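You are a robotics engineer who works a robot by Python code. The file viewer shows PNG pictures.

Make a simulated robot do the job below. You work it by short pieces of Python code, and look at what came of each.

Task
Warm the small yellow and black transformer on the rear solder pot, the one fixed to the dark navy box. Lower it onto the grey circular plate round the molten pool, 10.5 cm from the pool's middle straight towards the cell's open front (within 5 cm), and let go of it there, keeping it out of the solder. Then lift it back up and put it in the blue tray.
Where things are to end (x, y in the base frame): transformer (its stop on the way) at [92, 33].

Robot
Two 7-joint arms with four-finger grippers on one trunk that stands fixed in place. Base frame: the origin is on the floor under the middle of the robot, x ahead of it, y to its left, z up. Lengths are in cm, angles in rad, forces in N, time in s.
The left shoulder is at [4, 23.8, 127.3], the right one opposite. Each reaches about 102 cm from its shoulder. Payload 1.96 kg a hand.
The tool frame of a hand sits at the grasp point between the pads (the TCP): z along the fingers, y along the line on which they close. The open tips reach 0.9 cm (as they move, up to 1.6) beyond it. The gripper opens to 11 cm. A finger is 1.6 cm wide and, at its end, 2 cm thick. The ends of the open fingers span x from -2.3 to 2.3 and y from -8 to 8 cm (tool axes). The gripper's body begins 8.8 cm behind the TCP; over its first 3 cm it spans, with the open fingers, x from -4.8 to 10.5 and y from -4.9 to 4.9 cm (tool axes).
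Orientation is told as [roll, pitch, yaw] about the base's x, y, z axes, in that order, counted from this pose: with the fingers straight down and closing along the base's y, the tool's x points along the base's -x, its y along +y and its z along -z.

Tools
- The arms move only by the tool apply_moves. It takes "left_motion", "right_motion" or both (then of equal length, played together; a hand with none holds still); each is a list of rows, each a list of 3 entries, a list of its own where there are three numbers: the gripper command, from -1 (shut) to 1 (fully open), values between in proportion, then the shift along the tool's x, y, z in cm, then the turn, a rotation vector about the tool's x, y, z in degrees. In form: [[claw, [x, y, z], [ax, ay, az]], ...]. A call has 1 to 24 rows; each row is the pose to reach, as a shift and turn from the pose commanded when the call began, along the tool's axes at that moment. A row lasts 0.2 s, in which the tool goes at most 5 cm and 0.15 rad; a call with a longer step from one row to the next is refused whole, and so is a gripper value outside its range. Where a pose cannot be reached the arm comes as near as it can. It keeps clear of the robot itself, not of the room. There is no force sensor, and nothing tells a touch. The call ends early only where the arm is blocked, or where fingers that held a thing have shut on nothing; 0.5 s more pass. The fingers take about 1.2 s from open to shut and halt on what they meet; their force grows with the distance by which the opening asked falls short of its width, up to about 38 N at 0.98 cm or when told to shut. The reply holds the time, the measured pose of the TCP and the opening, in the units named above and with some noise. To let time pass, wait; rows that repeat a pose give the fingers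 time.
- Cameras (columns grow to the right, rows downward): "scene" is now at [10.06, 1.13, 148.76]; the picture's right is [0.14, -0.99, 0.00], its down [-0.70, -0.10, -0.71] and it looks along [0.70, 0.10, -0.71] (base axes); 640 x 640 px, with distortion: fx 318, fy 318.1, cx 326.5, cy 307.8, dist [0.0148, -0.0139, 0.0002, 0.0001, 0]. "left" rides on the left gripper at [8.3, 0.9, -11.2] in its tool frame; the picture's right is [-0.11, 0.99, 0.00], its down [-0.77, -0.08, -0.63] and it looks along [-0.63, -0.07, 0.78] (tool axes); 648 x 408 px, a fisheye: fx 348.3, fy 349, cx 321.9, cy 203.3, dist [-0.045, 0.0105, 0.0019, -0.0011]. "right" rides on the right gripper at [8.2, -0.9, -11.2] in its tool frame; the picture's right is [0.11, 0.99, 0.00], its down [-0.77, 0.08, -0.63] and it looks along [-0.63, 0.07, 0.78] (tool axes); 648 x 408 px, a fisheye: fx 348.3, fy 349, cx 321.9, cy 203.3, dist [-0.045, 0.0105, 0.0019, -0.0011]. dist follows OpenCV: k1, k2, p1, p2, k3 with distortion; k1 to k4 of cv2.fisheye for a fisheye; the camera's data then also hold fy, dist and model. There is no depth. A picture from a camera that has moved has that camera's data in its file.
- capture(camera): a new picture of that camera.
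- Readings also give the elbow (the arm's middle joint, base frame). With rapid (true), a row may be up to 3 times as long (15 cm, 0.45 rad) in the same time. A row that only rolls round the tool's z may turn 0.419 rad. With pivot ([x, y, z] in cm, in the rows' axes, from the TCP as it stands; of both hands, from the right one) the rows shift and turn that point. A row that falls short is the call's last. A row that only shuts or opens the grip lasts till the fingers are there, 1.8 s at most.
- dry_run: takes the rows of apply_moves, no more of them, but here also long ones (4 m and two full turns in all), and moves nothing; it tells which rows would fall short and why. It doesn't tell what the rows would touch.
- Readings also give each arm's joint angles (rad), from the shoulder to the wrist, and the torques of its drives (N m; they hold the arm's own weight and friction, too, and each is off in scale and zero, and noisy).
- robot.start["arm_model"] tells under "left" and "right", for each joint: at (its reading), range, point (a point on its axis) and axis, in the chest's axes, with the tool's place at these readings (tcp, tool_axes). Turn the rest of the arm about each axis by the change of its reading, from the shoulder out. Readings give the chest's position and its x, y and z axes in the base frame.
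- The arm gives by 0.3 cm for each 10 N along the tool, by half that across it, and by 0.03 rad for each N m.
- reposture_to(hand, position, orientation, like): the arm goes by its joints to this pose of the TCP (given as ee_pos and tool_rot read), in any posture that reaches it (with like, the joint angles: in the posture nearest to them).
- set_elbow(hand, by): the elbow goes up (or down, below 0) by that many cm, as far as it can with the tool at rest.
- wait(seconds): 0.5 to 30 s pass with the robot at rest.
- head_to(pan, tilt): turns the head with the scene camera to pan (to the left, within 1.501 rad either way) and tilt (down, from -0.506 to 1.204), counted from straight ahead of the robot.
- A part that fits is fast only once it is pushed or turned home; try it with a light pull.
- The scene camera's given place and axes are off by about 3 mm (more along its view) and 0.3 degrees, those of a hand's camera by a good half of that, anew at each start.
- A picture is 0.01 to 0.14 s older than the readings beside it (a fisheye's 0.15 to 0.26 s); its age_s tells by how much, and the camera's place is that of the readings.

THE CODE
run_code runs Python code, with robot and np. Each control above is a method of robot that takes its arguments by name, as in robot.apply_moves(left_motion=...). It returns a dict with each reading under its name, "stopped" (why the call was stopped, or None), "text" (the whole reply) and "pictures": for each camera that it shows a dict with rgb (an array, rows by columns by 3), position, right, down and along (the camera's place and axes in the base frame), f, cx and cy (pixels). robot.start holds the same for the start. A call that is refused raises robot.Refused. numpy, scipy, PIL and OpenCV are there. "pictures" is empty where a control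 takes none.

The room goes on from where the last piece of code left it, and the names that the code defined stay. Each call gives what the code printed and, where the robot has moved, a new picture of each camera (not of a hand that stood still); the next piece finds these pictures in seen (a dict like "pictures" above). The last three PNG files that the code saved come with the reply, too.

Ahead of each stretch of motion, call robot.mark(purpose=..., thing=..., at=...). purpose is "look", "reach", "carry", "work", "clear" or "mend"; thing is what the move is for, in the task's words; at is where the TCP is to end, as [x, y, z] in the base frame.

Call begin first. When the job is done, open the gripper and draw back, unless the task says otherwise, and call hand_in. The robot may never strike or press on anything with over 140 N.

Request:
begin()

```text
The code runs in /workdir/runs/start0.
clock: 0.0
left_ee_pos: [33.18, 15.34, 136.45]
left_tool_rot: [-0.002, 0.001, 0.073]
left_gripper_width: 11.01
left_joint angles: [2.061, 0.618, -1.131, 2.147, -1.723, 2.417, -2.238]
left_joint torques: [24.04, -3.49, 7.59, -6.57, 0.04, -0.13, 0.0]
left_elbow: [36.84, 47.19, 146.46]
right_ee_pos: [35.06, -9.96, 136.66]
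right_tool_rot: [0.002, -0.001, 0.072]
right_gripper_width: 11.0
right_joint angles: [2.187, 0.534, -1.333, 2.063, -1.597, 2.189, -2.313]
right_joint torques: [19.0, -1.45, 6.9, -5.05, 0.18, 0.46, 0.17]
right_elbow: [35.94, -43.56, 150.84]
chest position: [-0.1, 0.07, 127.25]
chest axes: [[1.0, 0.0, 0.0], [0.0, 1.0, 0.0], [0.0, 0.0, 1.0]]
head pan, tilt: [0.14, 0.782]
at 0 s; pictures: scene, right, left
```

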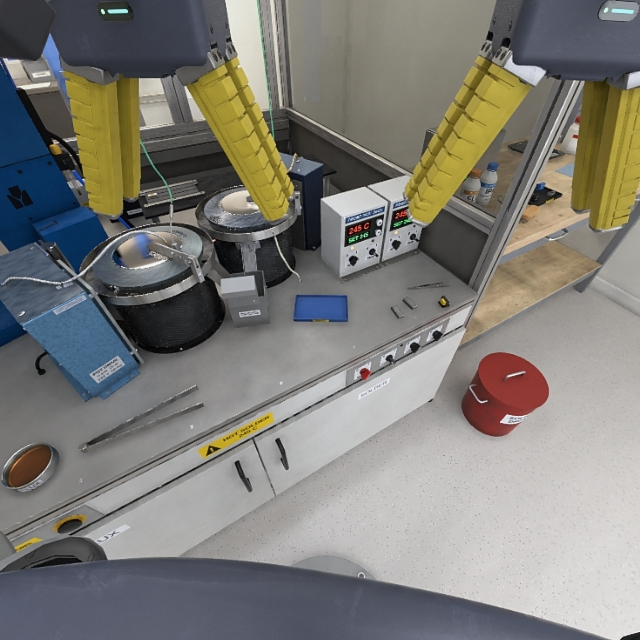

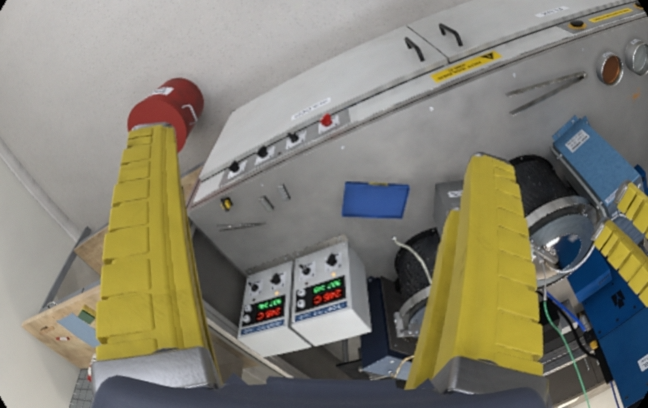

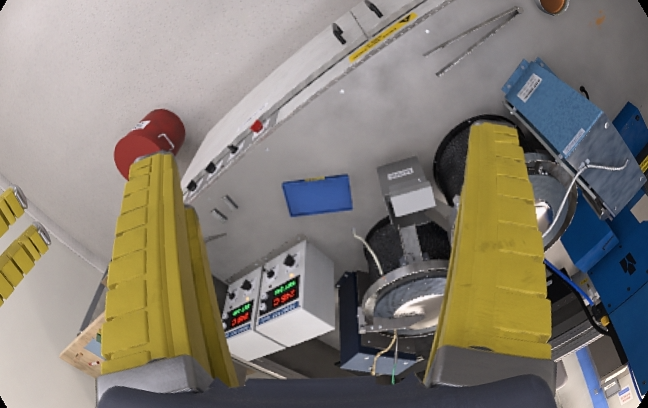

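```python
import cv2, json
from PIL import Image
S=robot.start
print(S.keys())
for k,p in S['pictures'].items():
    print(k,{a:(b if a!='rgb' else b.shape) for a,b in p.items()})
print(S['arm_model'])
def crop(p,box,s,name):
    im=Image.fromarray(p['rgb'] if isinstance(p,dict) else p).crop(box)
    im=im.resize((im.width*s,im.height*s),Image.BICUBIC); im.save(name)
crop(S['pictures']['scene'],(380,260,480,350),10,'a.png')
crop(S['pictures']['scene'],(170,140,370,340),5,'b.png')
crop(S['pictures']['right'],(190,160,310,250),8,'c.png')
```

```text
dict_keys(['stopped', 'text', 'clock', 'left_ee_pos', 'left_tool_rot', 'left_gripper_width', 'left_joint angles', 'left_joint torques', 'left_elbow', 'right_ee_pos', 'right_tool_rot', 'right_gripper_width', 'right_joint angles', 'right_joint torques', 'right_elbow', 'chest position', 'chest axes', 'head pan, tilt', 'pictures', 'arm_model'])
scene {'position': array([ 10.06,   1.13, 148.76]), 'right': array([ 0.1388, -0.9903,  0.    ]), 'down': array([-0.6983, -0.0978, -0.7091]), 'along': array([ 0.7022,  0.0984, -0.7051]), 'f': 318.0, 'cx': 326.5, 'cy': 307.8, 'fy': 318.1, 'dist': array([ 0.0148, -0.0139,  0.0002,  0.0001,  0.    ]), 'model': 'radial', 'age_s': 0.089, 'rgb': (640, 640, 3)}
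right {'position': array([ 27.06, -11.61, 147.91]), 'right': array([-0.1787,  0.9839,  0.0026]), 'down': array([0.7643, 0.1372, 0.6302]), 'along': array([ 0.6196,  0.1146, -0.7765]), 'f': 348.3, 'cx': 321.9, 'cy': 203.3, 'fy': 349.0, 'dist': array([-0.045 ,  0.0105,  0.0019, -0.0011]), 'model': 'fisheye', 'age_s': 0.224, 'rgb': (408, 648, 3)}
left {'position': array([ 24.9 ,  15.47, 147.69]), 'right': array([ 0.0318,  0.9995, -0.0033]), 'down': array([ 0.7782, -0.0228,  0.6277]), 'along': array([ 0.6273, -0.0224, -0.7785]), 'f': 348.3, 'cx': 321.9, 'cy': 203.3, 'fy': 349.0, 'dist': array([-0.045 ,  0.0105,  0.0019, -0.0011]), 'model': 'fisheye', 'age_s': 0.2, 'rgb': (408, 648, 3)}
{'left': {'at': [2.06036, 0.61837, -1.13045, 2.14745, -1.72299, 2.41711, -2.23716], 'range': [[-1.15192, 2.96706], [-0.40143, 2.56563], [-2.56563, 2.56563], [0.03491, 2.51327], [-2.86234, 2.86234], [-2.86234, 2.86234], [-3.00197, 3.00197]], 'point': [[4.0, 16.11, 0.0], [4.0, 23.83, 0.0], [13.55, 31.53, 5.09], [36.69, 47.04, 19.02], [37.26, 37.06, 24.65], [33.24, 15.24, 31.96], [33.24, 15.23, 26.46]], 'axis': [[0.0, -1.0, 0.0], [-0.4703, 0.0, 0.8825], [-0.7191, -0.5797, -0.3832], [0.6435, -0.3474, -0.6821], [0.1722, 0.9339, -0.3132], [0.6399, 0.5848, 0.4985], [0.0009, 0.0018, 1.0]], 'slides': [False, False, False, False, False, False, False], 'tcp': [33.22, 15.2, 9.18], 'tool_axes': [[-0.9973, -0.0736, 0.0011], [-0.0736, 0.9973, -0.0018], [-0.0009, -0.0018, -1.0]]}, 'right': {'at': [2.1876, 0.53355, -1.33378, 2.06298, -1.59715, 2.18829, -2.31343], 'range': [[-1.15192, 2.96706], [-0.40143, 2.56563], [-2.56563, 2.56563], [0.03491, 2.51327], [-2.86234, 2.86234], [-2.86234, 2.86234], [-3.00197, 3.00197]], 'point': [[4.0, -16.11, 0.0], [4.0, -23.83, 0.0], [13.32, -30.58, 6.61], [35.96, -43.57, 23.62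], [37.37, -33.0, 27.86], [35.13, -10.15, 32.19], [35.12, -10.15, 26.69]], 'axis': [[0.0, -1.0, 0.0], [0.5785, 0.0, -0.8157], [0.7023, -0.5086, 0.4981], [-0.6597, -0.2021, 0.7238], [-0.0962, 0.9779, 0.1854], [-0.6782, 0.5394, -0.4991], [-0.0005, 0.0014, -1.0]], 'slides': [False, False, False, False, False, False, False], 'tcp': [35.12, -10.12, 9.4], 'tool_axes': [[-0.9975, -0.0711, 0.0004], [-0.0711, 0.9975, 0.0015], [-0.0005, 0.0014, -1.0]]}}
at 0 s; pictures: a.png, b.png, c.png
```

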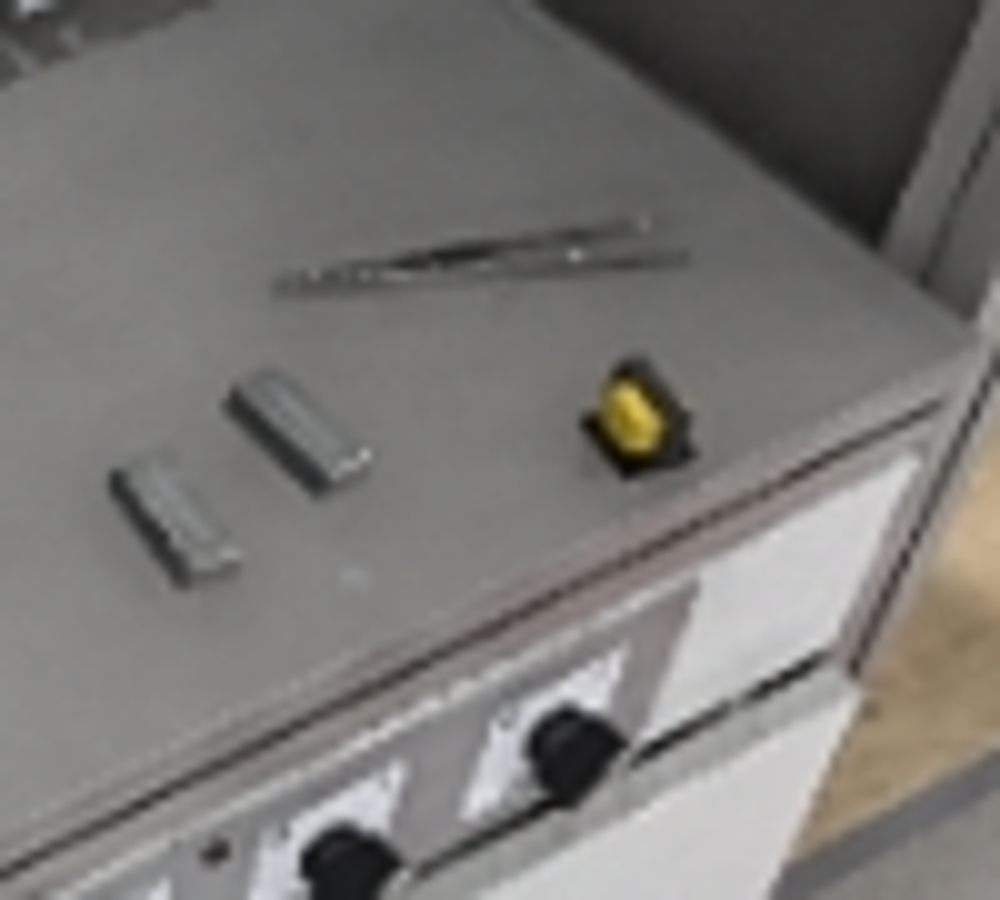

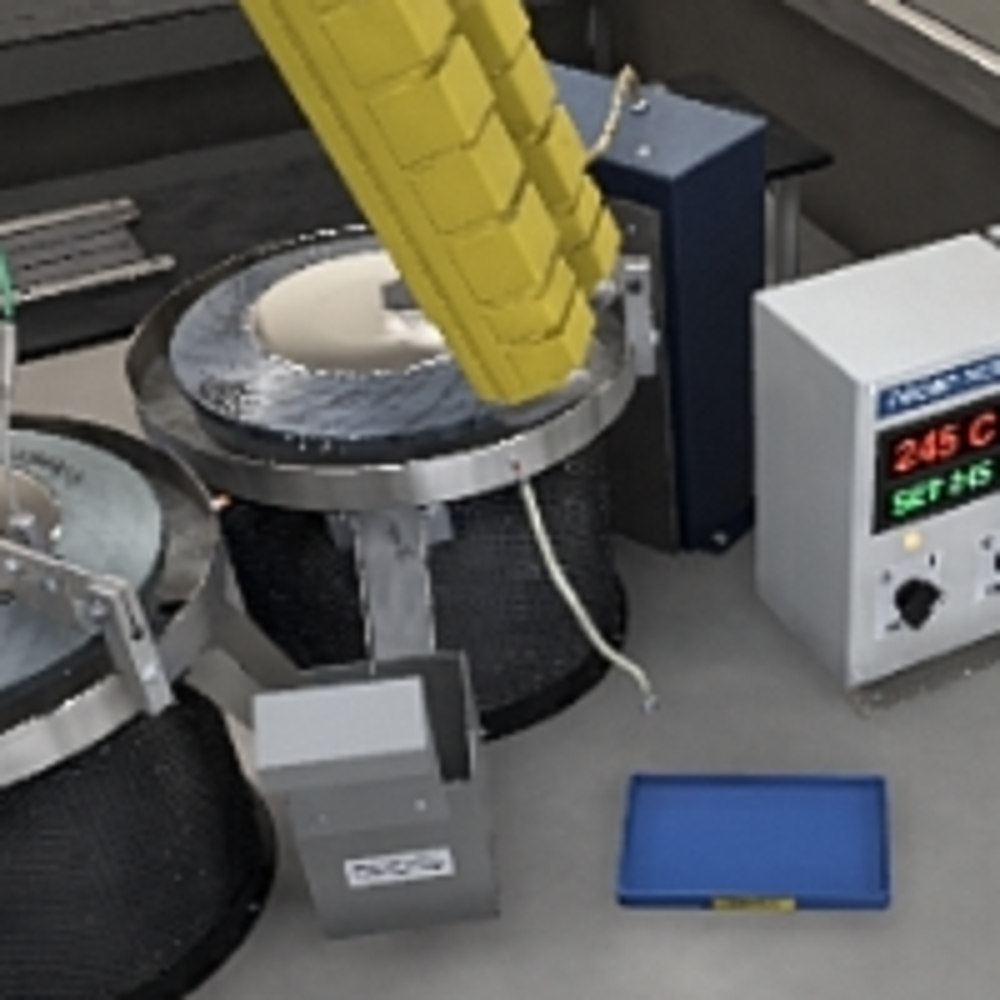

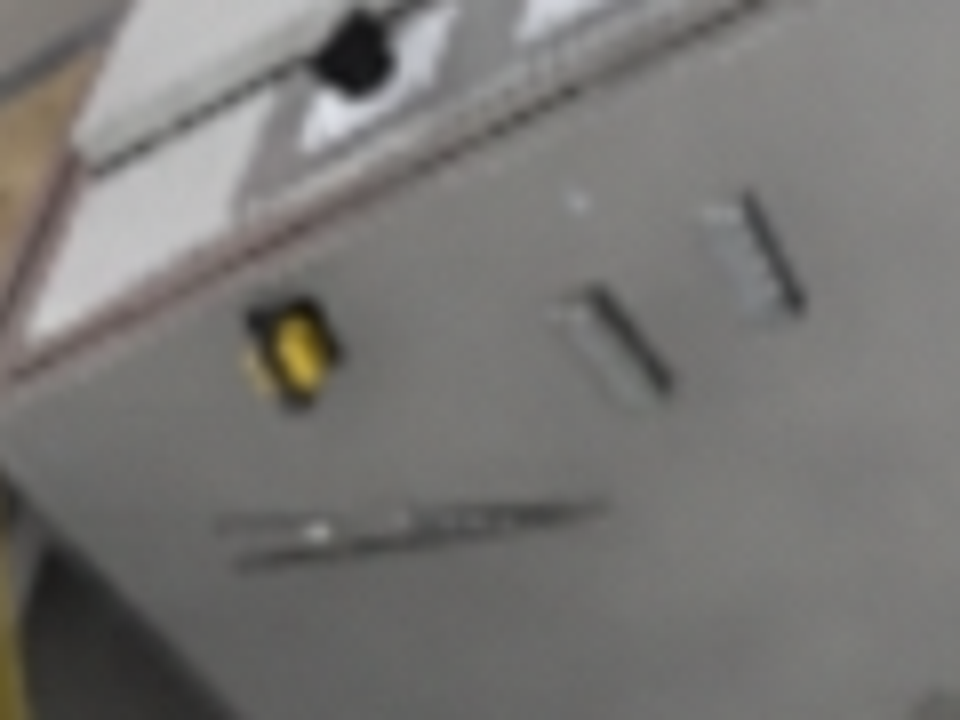

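```python
from scipy.spatial.transform import Rotation as Rot, Slerp
np.set_printoptions(precision=2,suppress=True)
def Kof(p): return np.array([[p['f'],0,p['cx']],[0,p['fy'],p['cy']],[0,0,1.]])
def Rc(p): return np.array([p['right'],p['down'],p['along']]).T
def ray(p,uv):
    pt=np.array([[uv]],float)
    if p['model']=='fisheye': n=cv2.fisheye.undistortPoints(pt,Kof(p),np.array(p['dist'],float))
    else: n=cv2.undistortPoints(pt,Kof(p),np.array(p['dist'],float))
    d=Rc(p)@np.array([*n.ravel(),1.]); return np.array(p['position'],float),d/np.linalg.norm(d)
def proj(p,X):
    X=np.atleast_2d(np.array(X,float)); c=(X-p['position'])@Rc(p)
    if p['model']=='fisheye': o,_=cv2.fisheye.projectPoints(c[None],np.zeros(3),np.zeros(3),Kof(p),np.array(p['dist'],float))
    else: o,_=cv2.projectPoints(c,np.zeros(3),np.zeros(3),Kof(p),np.array(p['dist'],float))
    return o.reshape(-1,2)
def onz(p,uv,z):
    o,d=ray(p,uv); return o+d*(z-o[2])/d[2]
def tri(*obs):
    A=np.zeros((3,3));b=np.zeros(3);rs=[]
    for p,uv in obs:
        o,d=ray(p,uv);M=np.eye(3)-np.outer(d,d);A+=M;b+=M@o;rs.append((o,M))
    X=np.linalg.solve(A,b); return X,np.array([np.linalg.norm(M@(X-o)) for o,M in rs])
s0,r0,l0=[S['pictures'][k] for k in('scene','right','left')]
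print('trafo',tri((s0,(442.7,301.3)),(r0,(227.2,203.8))))
print('bar1',tri((s0,(397.5,311)),(r0,(283,192))))
print('bar2',tri((s0,(410,302)),(r0,(265.5,203.5))))
print('spot',tri((s0,(415,317)),(r0,(261.6,184.8))))
crop(l0,(270,140,470,390),4,'a.png')
crop(r0,(330,160,480,390),4,'b.png')
crop(s0,(0,100,330,430),3,'c.png')
```

```text
trafo (array([ 86.69, -25.41,  79.37]), array([0.51, 0.51]))
bar1 (array([ 80.35, -11.25,  79.35]), array([0.51, 0.51]))
bar2 (array([ 84.91, -15.27,  79.3 ]), array([0.58, 0.58]))
spot (array([ 80.55, -16.91,  77.33]), array([0.51, 0.51]))
at 0 s; pictures: a.png, b.png, c.png
```

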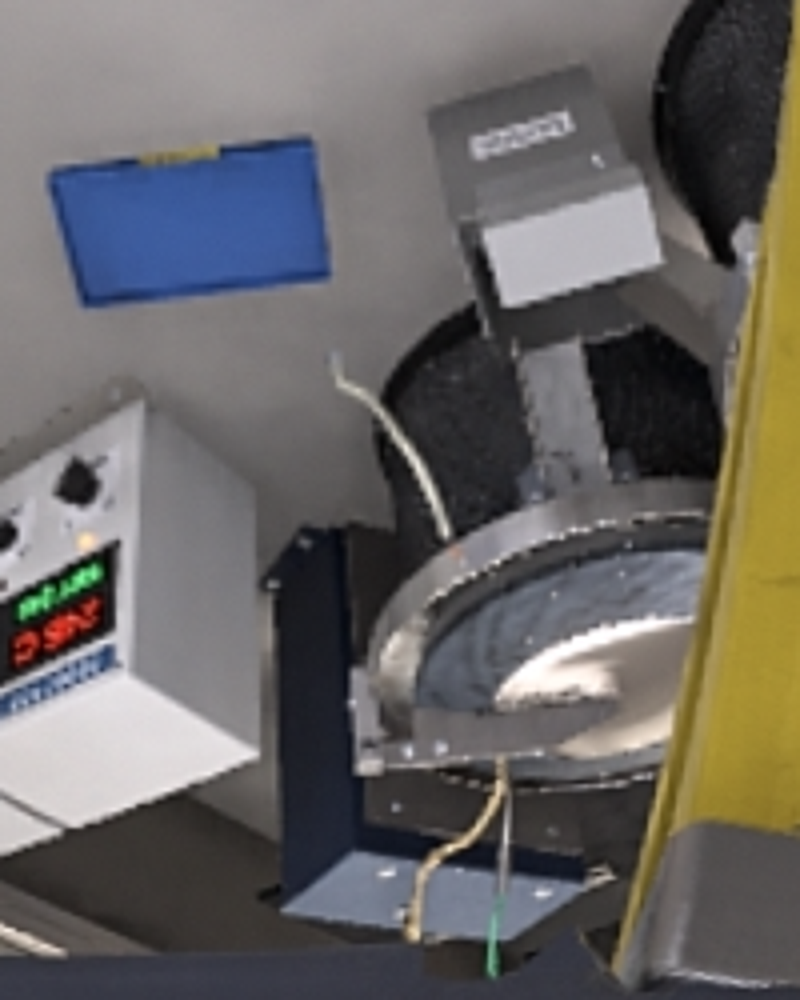

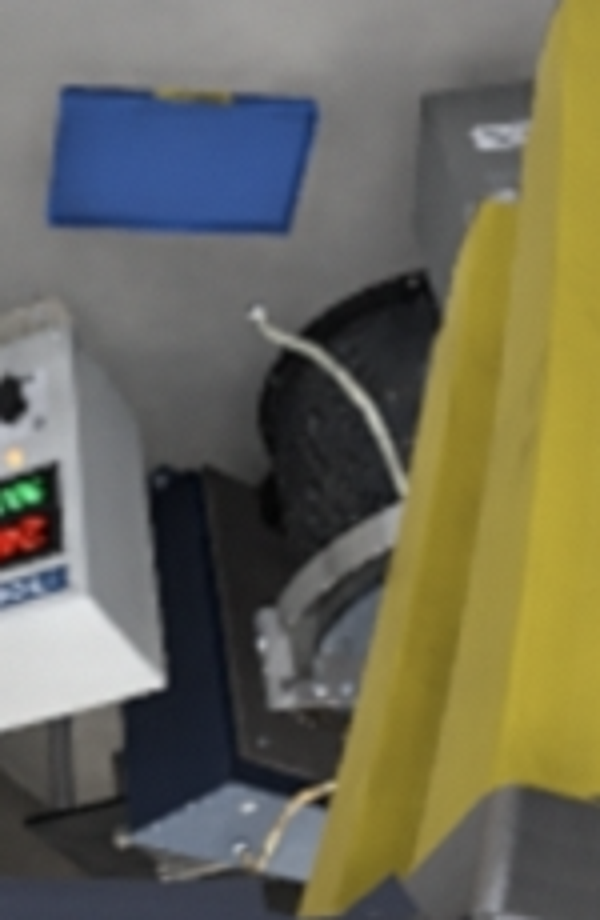

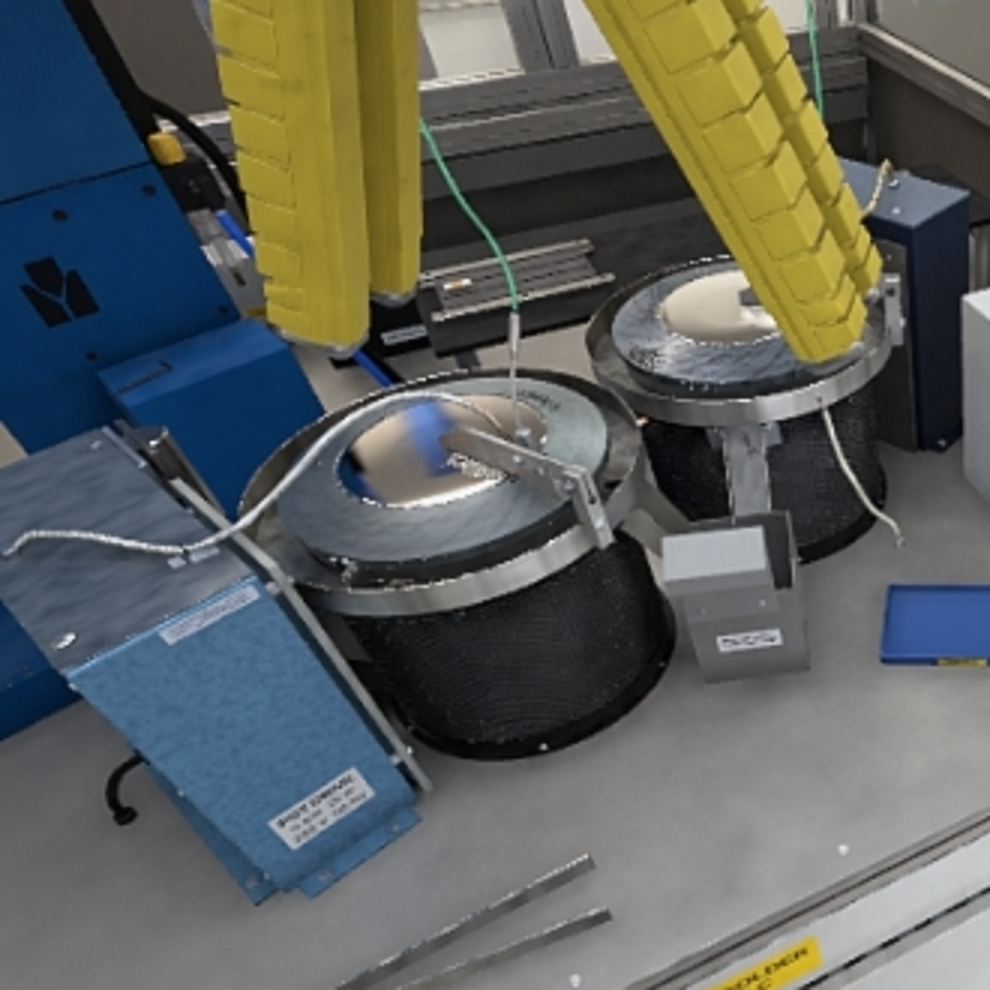

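```python
def C(box,s): return lambda x,y:(box[0]+(x+.5)/s-.5,box[1]+(y+.5)/s-.5)
cs=C((170,140),5);cl=C((270,140),4);cr=C((330,160),4)
for n,a,b,c in [('RL',(631,773),(330,278),(290,235)),('RR',(884,775),(84,307),(49,226)),('FL',(617,907),(312,138),(317,100)),('FR',(889,909),(50,172),(63,88)),('cable',(650,703),(334,362),(257,314)),('ctrl top corner',(864,386),(128,672),(82,597)),('ctrl top rear',(754,296),(258,754),(164,685)),('navy corner',(671,181),(357,849),(232,782)),('navy corner2',(765,120),(282,910),(130,840)),('screw',(643,151),(386,873),(248,808)),('navy foot',(720,540),(306,541),(163,478))]:
    print(n,*tri((s0,cs(*a)),(l0,cl(*b)),(r0,cr(*c))),tri((l0,cl(*b)),(r0,cr(*c)))[0])
for n,a,b in [('orange',(516,466),(457,552)),('blade tip',(383,285),(618,722)),('box',(421,677),(501,306)),('box2',(255,695),(662,262)),('brk',(636,262),(368,768))]:
    print(n,*tri((s0,cs(*a)),(l0,cl(*b))))
for z in [94,96,98,100,102]:
    P=np.array([onz(s0,cs(*q),z)[:2] for q in [(172,350),(185,310),(230,275),(300,250),(200,398),(260,427),(340,438),(420,433),(490,418)]])
    Q=np.array([onz(l0,cl(*q),z)[:2] for q in [(425,700),(440,660),(490,615),(560,580),(630,558),(695,553)]])
    W=np.array([onz(s0,cs(*q),z)[:2] for q in [(251,320),(270,285),(320,260),(375,250),(270,352),(320,370),(380,372),(430,362)]])
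    V=np.array([onz(l0,cl(*q),z)[:2] for q in [(497,698),(520,665),(570,637),(630,621),(685,618),(600,758),(655,745)]])
    def circ(P):
        s=np.linalg.lstsq(np.c_[2*P,np.ones(len(P))],(P**2).sum(1),rcond=None)[0]; r=np.sqrt(s[2]+s[0]**2+s[1]**2); return np.array([s[0],s[1],r,np.std(np.linalg.norm(P-s[:2],axis=1))])
    print(z,circ(P),circ(np.r_[P,Q]),circ(W),circ(V))
print([onz(s0,q,78) for q in [(10,533),(250,413),(470,303)]])
```

```text
RL [83.06 21.11 79.3 ] [0.72 0.71 0.41] [84.05 21.36 77.59]
RR [85.3   4.96 79.07] [0.78 0.74 0.46] [86.44  4.86 77.2 ]
FL [73.18 19.96 77.57] [0.62 0.57 0.4 ] [73.85 20.12 76.09]
FR [75.23  3.64 77.63] [0.62 0.61 0.39] [75.95  3.53 76.12]
cable [91.69 21.71 78.03] [0.64 0.69 0.36] [92.65 21.93 76.58]
ctrl top corner [ 95.49   8.16 100.92] [0.57 0.65 0.29] [ 96.16   8.12 100.15]
ctrl top rear [104.37  16.01 101.65] [0.66 0.65 0.31] [105.09  15.99 100.89]
navy corner [110.69  22.49 105.87] [0.67 0.65 0.23] [111.49  22.62 105.11]
navy corner2 [119.5   17.57 106.6 ] [0.77 0.8  0.29] [120.43  17.61 105.8 ]
screw [113.53  24.71 106.55] [0.72 0.7  0.29] [114.28  24.76 105.84]
navy foot [110.67  20.03  78.47] [0.83 0.73 0.4 ] [112.22  20.28  76.69]
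orange [ 82.83  26.38 101.92] [0.44 0.44]
blade tip [ 95.96  37.41 105.32] [0.31 0.31]
box [67.49 27.36 99.54] [0.35 0.35]
box2 [64.93 34.8  99.68] [0.36 0.36]
brk [ 95.88  22.02 107.59] [0.48 0.48]
94 [113.15  44.1   15.6    0.16] [111.83  43.34  16.2    1.43] [115.74  45.71   9.7    0.13] [110.2   42.67   9.49   0.08]
96 [109.39  42.53  15.03   0.15] [108.19  42.13  15.39   1.17] [111.88  44.08   9.34   0.12] [107.02  41.66   9.14   0.07]
98 [105.62  40.96  14.46   0.15] [104.54  40.9   14.57   0.93] [108.02  42.45   8.99   0.12] [103.85  40.65   8.79   0.07]
100 [101.86  39.39  13.89   0.14] [100.88  39.66  13.75   0.7 ] [104.16  40.83   8.64   0.11] [100.67  39.63   8.43   0.07]
102 [98.09 37.82 13.32  0.14] [97.19 38.4  12.93  0.52] [100.3   39.2    8.28   0.11] [97.49 38.62  8.08  0.06]
[array([13.78, 60.92, 78.  ]), array([43.1 , 24.03, 78.  ]), array([ 89.06, -34.11,  78.  ])]
at 0 s; pictures: none, as the robot has not moved
```

```python
def cap(cam,n=6):
    ps=[robot.capture(camera=cam)['pictures'][cam] for i in range(n)]
    p=dict(ps[-1]); p['rgb']=np.mean([q['rgb'] for q in ps],0).round().astype(np.uint8)
    for k in('position','right','down','along'): p[k]=np.mean([q[k] for q in ps],0)
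    return p
s1,r1,l1=cap('scene'),cap('right'),cap('left')
for a,b in((s0,s1),(r0,r1),(l0,l1)): print(a['position'],b['position'],a['along']*100,b['along']*100)
crop(s1,(30,0,330,260),4,'a.png')
crop(s1,(380,0,640,340),4,'b.png')
crop(r1,(0,0,648,408),2,'c.png')
```

```text
[ 10.06   1.13 148.76] [ 10.06   1.13 148.76] [ 70.22   9.84 -70.51] [ 70.22   9.84 -70.51]
[ 27.06 -11.61 147.91] [ 27.06 -11.61 147.91] [ 61.96  11.46 -77.65] [ 61.96  11.46 -77.65]
[ 24.9   15.47 147.69] [ 24.9   15.47 147.69] [ 62.73  -2.24 -77.85] [ 62.73  -2.24 -77.85]
at 0 s; pictures: a.png, b.png, c.png
```

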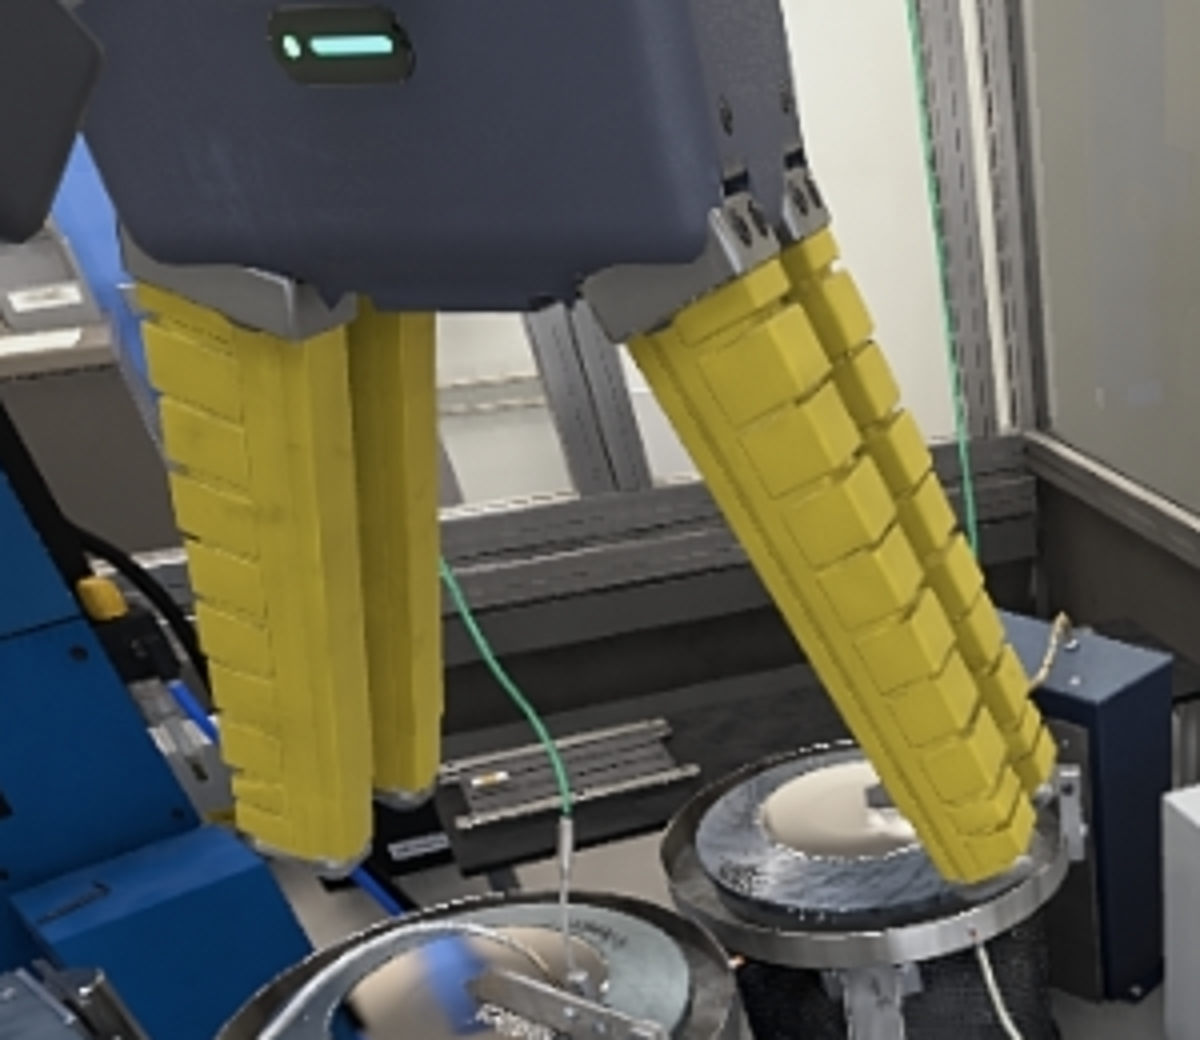

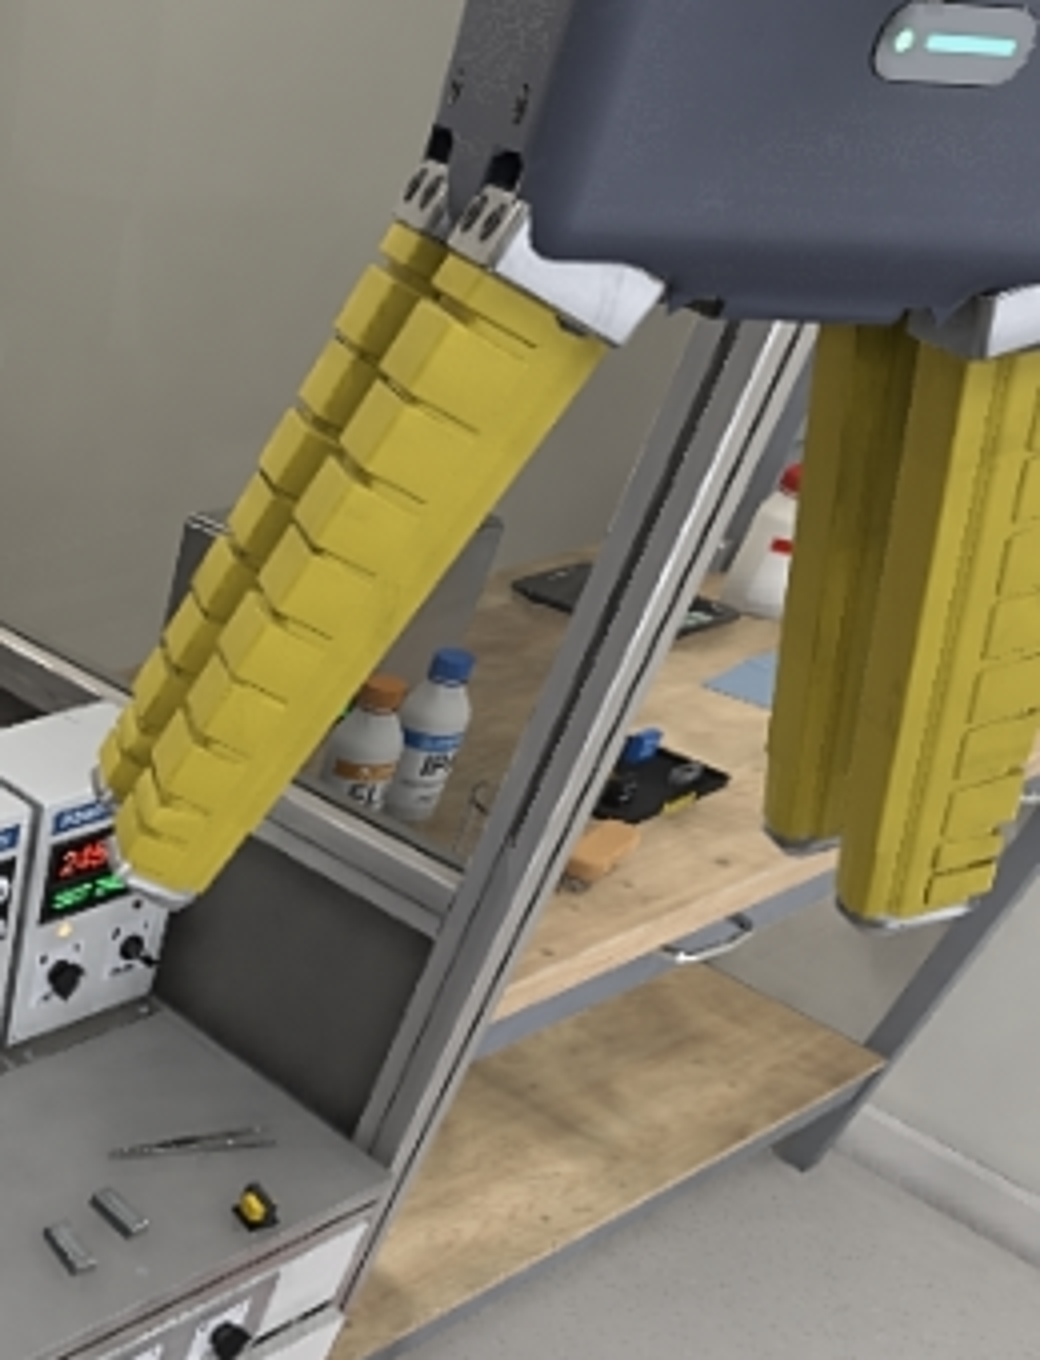

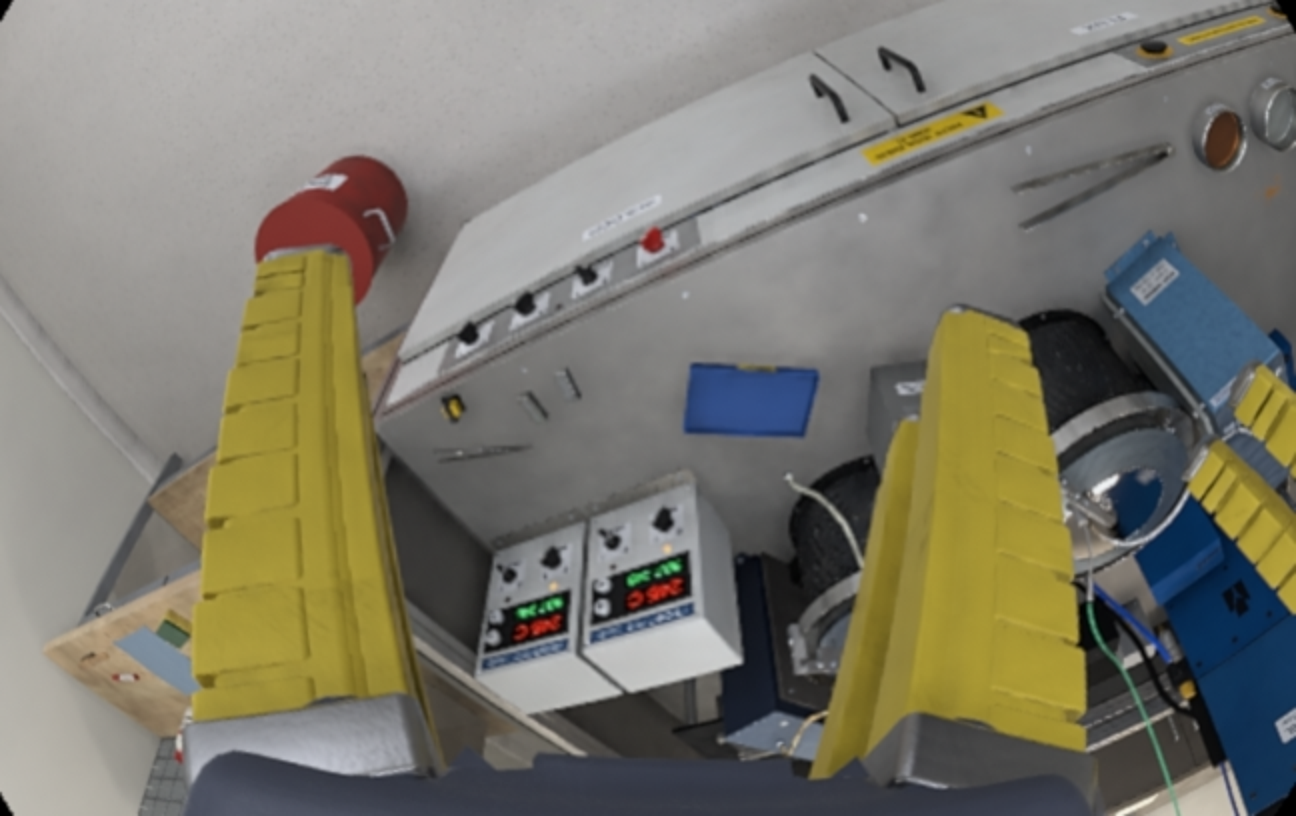

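```python
from scipy.optimize import least_squares
AM=S['arm_model']; CH=np.array([0,0,127.27])
def fk(h,q,allp=False):
    m=AM[h];R=np.eye(3);t=np.zeros(3);pts=[]
    for i in range(7):
        a=np.array(m['axis'][i]);a=a/np.linalg.norm(a);p=np.array(m['point'][i])
        pts.append(R@p+t+CH)
        Ri=Rot.from_rotvec(a*(q[i]-m['at'][i])).as_matrix()
        t=R@(p-Ri@p)+t;R=R@Ri
    P=R@np.array(m['tcp'])+t+CH; T=R@np.array(m['tool_axes']).T
    return (P,T,np.array(pts)) if allp else (P,T)
R0=np.diag([-1.,1,-1])
def rpy2R(r): return Rot.from_euler('xyz',r).as_matrix()@R0
def R2rpy(R): return Rot.from_matrix(R@R0).as_euler('xyz')
def ori(head,tilt,spin):
    # fingers lean by tilt toward heading; closing-axis yaw = spin (deg)
    h=np.radians(head); ax=np.array([np.sin(h),-np.cos(h),0])
    return Rot.from_rotvec(ax*np.radians(tilt)).as_matrix()@Rot.from_euler('z',spin,degrees=True).as_matrix()@R0
def ik(h,P,R,q0,w=0.02):
    rg=np.array(AM[h]['range']);q0=np.clip(q0,rg[:,0]+.03,rg[:,1]-.03)
    def f(q):
        p,T=fk(h,q); return np.r_[p-P,20*Rot.from_matrix(T@R.T).as_rotvec(),w*(q-q0)]
    s=least_squares(f,q0,bounds=(rg[:,0]+.02,rg[:,1]-.02)); return s.x,np.linalg.norm(s.fun[:6])
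qR=np.array(S['right_joint angles']);qL=np.array(S['left_joint angles'])
for t in(24,26,28,30,33,36):
    for sp in (0,180):
        print('R',t,sp,*ik('right',np.array([87,-25.5,80.]),ori(0,t,sp),qR))
for t in(24,26,28,30,33,36):
    for sp in (6,186):
        print('L',t,sp,*ik('left',np.array([91.7,33,103.5]),ori(6,t,sp),qL))
def top(p,c,z,half,s):
    n=int(2*half*s); g=(np.arange(n)+.5)/s-half
    X=np.stack([c[0]-g[:,None]+0*g[None],c[1]-g[None]+0*g[:,None],np.full((n,n),z)],-1).reshape(-1,3)
    uv=proj(p,X).reshape(n,n,2).astype(np.float32)
    return cv2.remap(p['rgb'],uv[...,0],uv[...,1],cv2.INTER_CUBIC)
def grid(im,c,half,s,step):
    im=im.copy()
    for v in np.arange(np.ceil((c[0]-half)/step)*step,c[0]+half,step):
        r=int((c[0]+half-v)*s); im[r:r+1,::4]=(0,255,255); cv2.putText(im,'%g'%v,(2,r-2),0,.4,(255,0,0),1)
    for v in np.arange(np.ceil((c[1]-half)/step)*step,c[1]+half,step):
        r=int((c[1]+half-v)*s); im[::4,r:r+1]=(0,255,255); cv2.putText(im,'%g'%v,(r+2,12),0,.4,(255,0,0),1)
    return im
c=(87,-22)
Image.fromarray(np.hstack([grid(top(p,c,77.5,16,22),c,16,22,5) for p in(s1,r1)])).save('a.png')
c=(75,10)
Image.fromarray(np.hstack([grid(top(p,c,77.5,45,8),c,45,8,10) for p in(s1,r1)])).save('b.png')
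```

```text
R 24 0 [ 1.33  0.21 -2.07  0.49 -1.57  0.81 -2.98] 0.3977411023869811
R 24 180 [ 1.26  0.15 -2.55  0.05 -2.84 -1.18 -2.98] 10.589335177454748
R 26 0 [ 1.27  0.24 -1.78  0.51 -1.88  0.87 -2.98] 0.00037352591177000285
R 26 180 [ 1.26  0.15 -2.55  0.05 -2.84 -1.16 -2.98] 10.784276021795662
R 28 0 [ 1.23  0.27 -1.66  0.58 -2.06  0.87 -2.91] 0.00011351025520334172
R 28 180 [ 1.25  0.15 -2.55  0.05 -2.84 -1.15 -2.98] 11.005567254231819
R 30 0 [ 1.23  0.3  -1.67  0.64 -2.11  0.84 -2.83] 8.986769795205762e-05
R 30 180 [ 1.25  0.15 -2.55  0.05 -2.84 -1.13 -2.98] 11.251473396654138
R 33 0 [ 1.22  0.33 -1.67  0.72 -2.19  0.79 -2.71] 6.888993908079061e-05
R 33 180 [ 1.25  0.15 -2.55  0.05 -2.84 -1.1  -2.98] 11.662623908994409
R 36 0 [ 1.21  0.36 -1.67  0.78 -2.29  0.75 -2.6 ] 5.84180947679316e-05
R 36 180 [ 1.25  0.15 -2.55  0.05 -2.84 -1.08 -2.98] 12.119290235659339
L 24 6 [ 1.67  0.33 -2.14  0.63 -1.57  1.06 -2.98] 1.6727409288924069
L 24 186 [ 1.54  0.24 -2.55  0.05 -2.84 -1.39 -2.98] 8.630001085486304
L 26 6 [ 1.67  0.33 -2.13  0.63 -1.57  1.04 -2.98] 1.1500449682424374
L 26 186 [ 1.54  0.24 -2.55  0.05 -2.84 -1.37 -2.98] 8.690457753456663
L 28 6 [ 1.67  0.34 -2.13  0.64 -1.57  1.01 -2.98] 0.6309593198232314
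L 28 186 [ 1.53  0.24 -2.55  0.05 -2.84 -1.36 -2.98] 8.789246376018625
L 30 6 [ 1.66  0.34 -2.12  0.64 -1.57  0.99 -2.98] 0.11590537130675538
L 30 186 [ 1.53  0.24 -2.55  0.05 -2.84 -1.34 -2.98] 8.924995917009046
L 33 6 [ 1.49  0.42 -1.5   0.73 -2.23  1.19 -2.98] 9.32228041399556e-05
L 33 186 [ 1.53  0.24 -2.55  0.05 -2.84 -1.32 -2.98] 9.193982108587756
L 36 6 [ 1.47  0.45 -1.49  0.81 -2.3   1.15 -2.9 ] 6.89609663728542e-05
L 36 186 [ 1.53  0.24 -2.55  0.05 -2.84 -1.3  -2.98] 9.535002715663303
at 0 s; pictures: a.png, b.png
```

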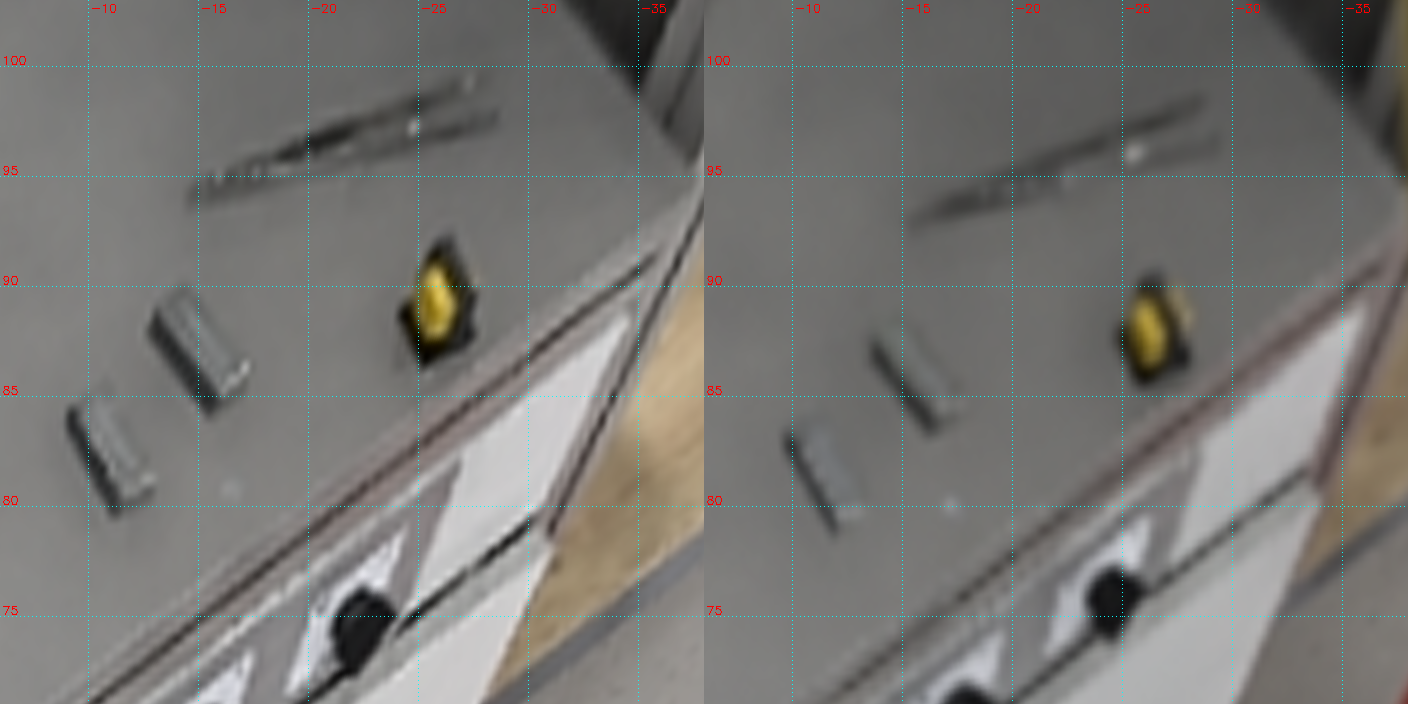

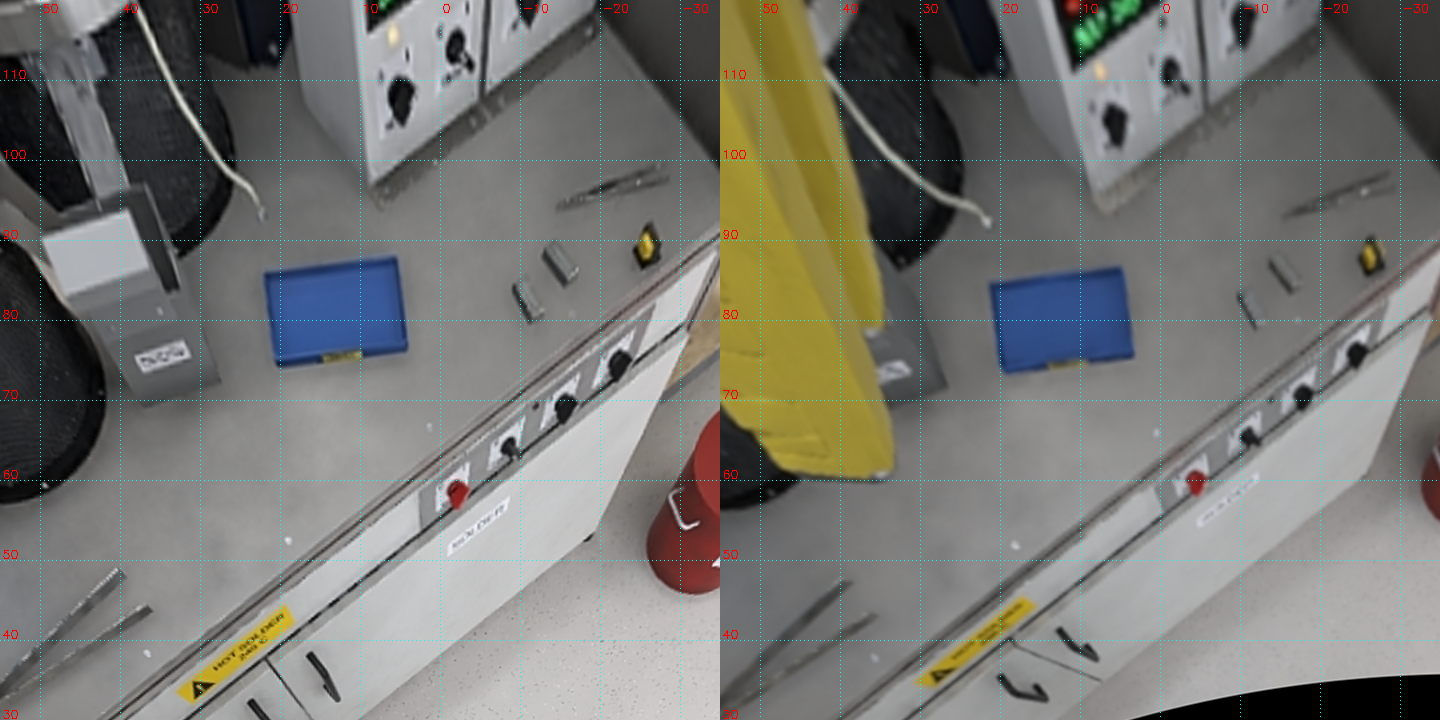

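```python
CMD={h:(np.array(S[h+'_ee_pos'],float),rpy2R(S[h+'_tool_rot'])) for h in('left','right')}
GR={'left':1.,'right':1.}
def rows(h,poses):
    P0,T0=CMD[h]
    return [[float(g),(T0.T@(np.array(P)-P0)).tolist(),np.degrees(Rot.from_matrix(T0.T@T).as_rotvec()).tolist()] for P,T,g in poses]
def dry(h,poses):
    r=robot.dry_run(**{h+'_motion':rows(h,poses)}); return r
for hd in (0,10,20,30):
  for t in(28,32):
    print('R',hd,t,*ik('right',np.array([87.5,-25.5,79.5]),ori(hd,t,hd),qR))
    r=dry('right',[([76,-27,93],ori(hd,t,hd),.3),([87.5,-25.5,79.5],ori(hd,t,hd),.3)]); print(r['text'])
for hd in (-10,6,20,35):
  for t in(32,36):
    print('L',hd,t,*ik('left',np.array([92.3,33,103.5]),ori(hd,t,hd),qL))
    r=dry('left',[([66,8,90],ori(hd,t,hd),.3),([68,8,80],ori(hd,t,hd),.3),([72,12,112],ori(hd,t,hd),.3),([90,33,110],ori(hd,t,hd),.3),([92.3,33,103.5],ori(hd,t,hd),.3)]); print(r['text'])
print(r.keys())
```

```text
R 0 28 [ 1.22  0.24 -1.65  0.49 -2.01  0.86 -2.98] 0.00016631190600334682
every row is in reach
R 0 32 [ 1.22  0.29 -1.66  0.62 -2.12  0.78 -2.8 ] 9.266414409911841e-05
every row is in reach
R 10 28 [ 1.34  0.28 -2.1   0.64 -1.57  0.62 -2.98] 1.2166516010643889
right hand would fall short: row 2 (row 2: joint 7 at its end (1 is at the shoulder); short by 3.1 cm and 0.0 rad; another posture of the arm reaches the last pose)
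R 10 32 [ 1.33  0.29 -2.08  0.65 -1.57  0.56 -2.98] 0.4180818154208084
right hand would fall short: row 2 (row 2: joint 7 at its end (1 is at the shoulder); short by 1.1 cm and 0.0 rad; another posture of the arm reaches the last pose)
R 20 28 [ 1.37  0.32 -2.18  0.75 -1.57  0.51 -2.98] 2.872118383028302
right hand would fall short: row 2 (row 2: joint 7 at its end (1 is at the shoulder); short by 9.3 cm and 0.0 rad; another posture of the arm reaches the last pose)
R 20 32 [ 1.36  0.34 -2.16  0.76 -1.57  0.45 -2.98] 2.193689871919538
right hand would fall short: row 2 (row 2: joint 7 at its end (1 is at the shoulder); short by 6.7 cm and 0.0 rad; another posture of the arm reaches the last pose)
R 30 28 [ 1.41  0.34 -2.27  0.84 -1.57  0.39 -2.98] 4.618581286614734
right hand would fall short: row 1, 2 (row 1: joint 7 at its end (1 is at the shoulder); short by 1.6 cm and 0.017 rad; no clear posture reaches the last pose from here)
R 30 32 [ 1.39  0.36 -2.25  0.85 -1.57  0.33 -2.98] 4.057874175162614
right hand would fall short: row 2 (row 2: joint 7 at its end (1 is at the shoulder); short by 16.6 cm and 0.0 rad; another posture of the arm reaches the last pose)
L -10 32 [ 1.7   0.44 -2.16  0.86 -1.57  0.75 -2.98] 2.6822703374448946
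left hand would fall short: row 4, 5 (row 4: joint 7 at its end (1 is at the shoulder); short by 5.6 cm and 0.0 rad; another posture of the arm reaches the last pose)
L -10 36 [ 1.69  0.46 -2.14  0.87 -1.57  0.7  -2.98] 1.845376645062027
left hand would fall short: row 4, 5 (row 4: joint 7 at its end (1 is at the shoulder); short by 3.0 cm and 0.0 rad; another posture of the arm reaches the last pose)
L 6 32 [ 1.59  0.37 -1.87  0.63 -1.84  1.05 -2.98] 0.000649214682116202
every row is in reach
L 6 36 [ 1.47  0.43 -1.48  0.76 -2.28  1.14 -2.93] 7.886355113806809e-05
every row is in reach
L 20 32 [ 1.51  0.32 -1.56  0.58 -2.3   1.26 -2.78] 0.0001276043773362738
every row is in reach
L 20 36 [ 1.5   0.37 -1.56  0.71 -2.39  1.23 -2.65] 8.025533343605486e-05
every row is in reach
L 35 32 [ 1.52  0.18 -1.63  0.35 -2.32  1.32 -2.62] 0.0003530572863589707
every row is in reach
L 35 36 [ 1.52  0.26 -1.64  0.54 -2.43  1.32 -2.47] 0.00013573298467723055
every row is in reach
dict_keys(['stopped', 'text', 'every row is in reach', 'pictures'])
at 0 s; pictures: scene
```

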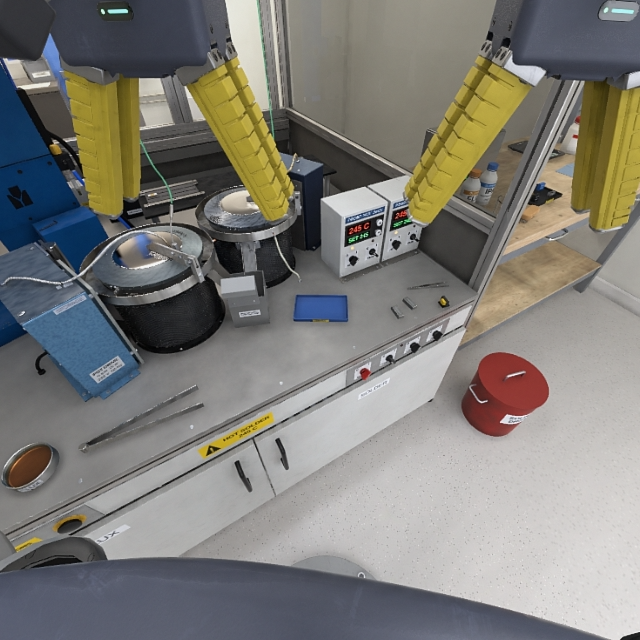

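```python
for hd in (15,25,35):
  for t in(26,28,30,32,35):
    q0=np.array([1.22,0.29,-1.66,0.62,-2.12,0.78,0.3])
    print('R',hd,t,*ik('right',np.array([88,-25.5,79.5]),ori(hd,t,hd-180),q0))
    r=dry('right',[([55,-22,120],ori(hd,t/2,hd-100),.3),([76,-27,93],ori(hd,t,hd-180),.3),([88,-25.5,79.5],ori(hd,t,hd-180),.3)]); print(r['text'])
a=Image.fromarray(s1['rgb']).crop((430,290,456,314)).resize((780,720),Image.LANCZOS)
b=Image.fromarray(r1['rgb']).crop((214,192,240,216)).resize((780,720),Image.LANCZOS).rotate(180)
Image.fromarray(np.hstack([a,b])).save('a.png')
print('post',onz(s1,(468,284),77.3),onz(s1,(477,292),77.3))
```

```text
R 15 26 [ 1.21  0.13 -1.41  0.17 -1.85  0.91 -0.53] 0.3421364729837293
right hand would fall short: row 3 (row 3: the arm is stretched; short by 0.3 cm and 0.0 rad; no clear posture reaches the last pose from here)
R 15 28 [ 1.2   0.17 -1.44  0.25 -1.84  0.88 -0.47] 0.00039261217907353565
every row is in reach
R 15 30 [ 1.19  0.24 -1.49  0.41 -1.87  0.82 -0.33] 0.0001146068848406714
every row is in reach
R 15 32 [ 1.18  0.28 -1.51  0.49 -1.88  0.77 -0.25] 7.701512761261045e-05
every row is in reach
R 15 35 [ 1.17  0.32 -1.53  0.58 -1.91  0.7  -0.15] 5.409866147189307e-05
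every row is in reach
R 25 26 [ 1.21  0.15 -1.41  0.17 -1.74  0.93 -0.78] 0.8440008419466349
right hand would fall short: row 3 (row 3: the arm is stretched; short by 1.1 cm and 0.0 rad; no clear posture reaches the last pose from here)
R 25 28 [ 1.2   0.15 -1.36  0.17 -1.76  0.91 -0.8 ] 0.5007024020575641
right hand would fall short: row 3 (row 3: the arm is stretched; short by 0.6 cm and 0.0 rad; no clear posture reaches the last pose from here)
R 25 30 [ 1.19  0.15 -1.31  0.17 -1.77  0.89 -0.83] 0.16977578983206565
every row is in reach
R 25 32 [ 1.17  0.22 -1.36  0.31 -1.76  0.84 -0.73] 0.000284970511322576
every row is in reach
R 25 35 [ 1.15  0.28 -1.38  0.45 -1.76  0.77 -0.63] 0.00013925188936696217
every row is in reach
R 35 26 [ 1.21  0.16 -1.43  0.17 -1.64  0.96 -1.02] 1.535143770712001
right hand would fall short: row 3 (row 3: the arm is stretched; short by 2.4 cm and 0.0 rad; no clear posture reaches the last pose from here)
R 35 28 [ 1.2   0.17 -1.39  0.17 -1.64  0.95 -1.05] 1.2565401927793785
right hand would fall short: row 3 (row 3: the arm is stretched; short by 2.0 cm and 0.0 rad; no clear posture reaches the last pose from here)
R 35 30 [ 1.19  0.17 -1.35  0.17 -1.64  0.93 -1.07] 0.9918984905788693
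right hand would fall short: row 3 (row 3: the arm is stretched; short by 1.6 cm and 0.0 rad; no clear posture reaches the last pose from here)
R 35 32 [ 1.18  0.18 -1.3   0.17 -1.63  0.91 -1.1 ] 0.7421764352386145
right hand would fall short: row 3 (row 3: the arm is stretched; short by 1.2 cm and 0.0 rad; no clear posture reaches the last pose from here)
R 35 35 [ 1.17  0.18 -1.23  0.17 -1.62  0.89 -1.15] 0.3977521345907086
right hand would fall short: row 3 (row 3: the arm is stretched; short by 0.7 cm and 0.0 rad; no clear posture reaches the last pose from here)
post [ 99.47 -35.45  77.3 ] [ 95.64 -37.71  77.3 ]
at 0 s; pictures: scene, a.png
```

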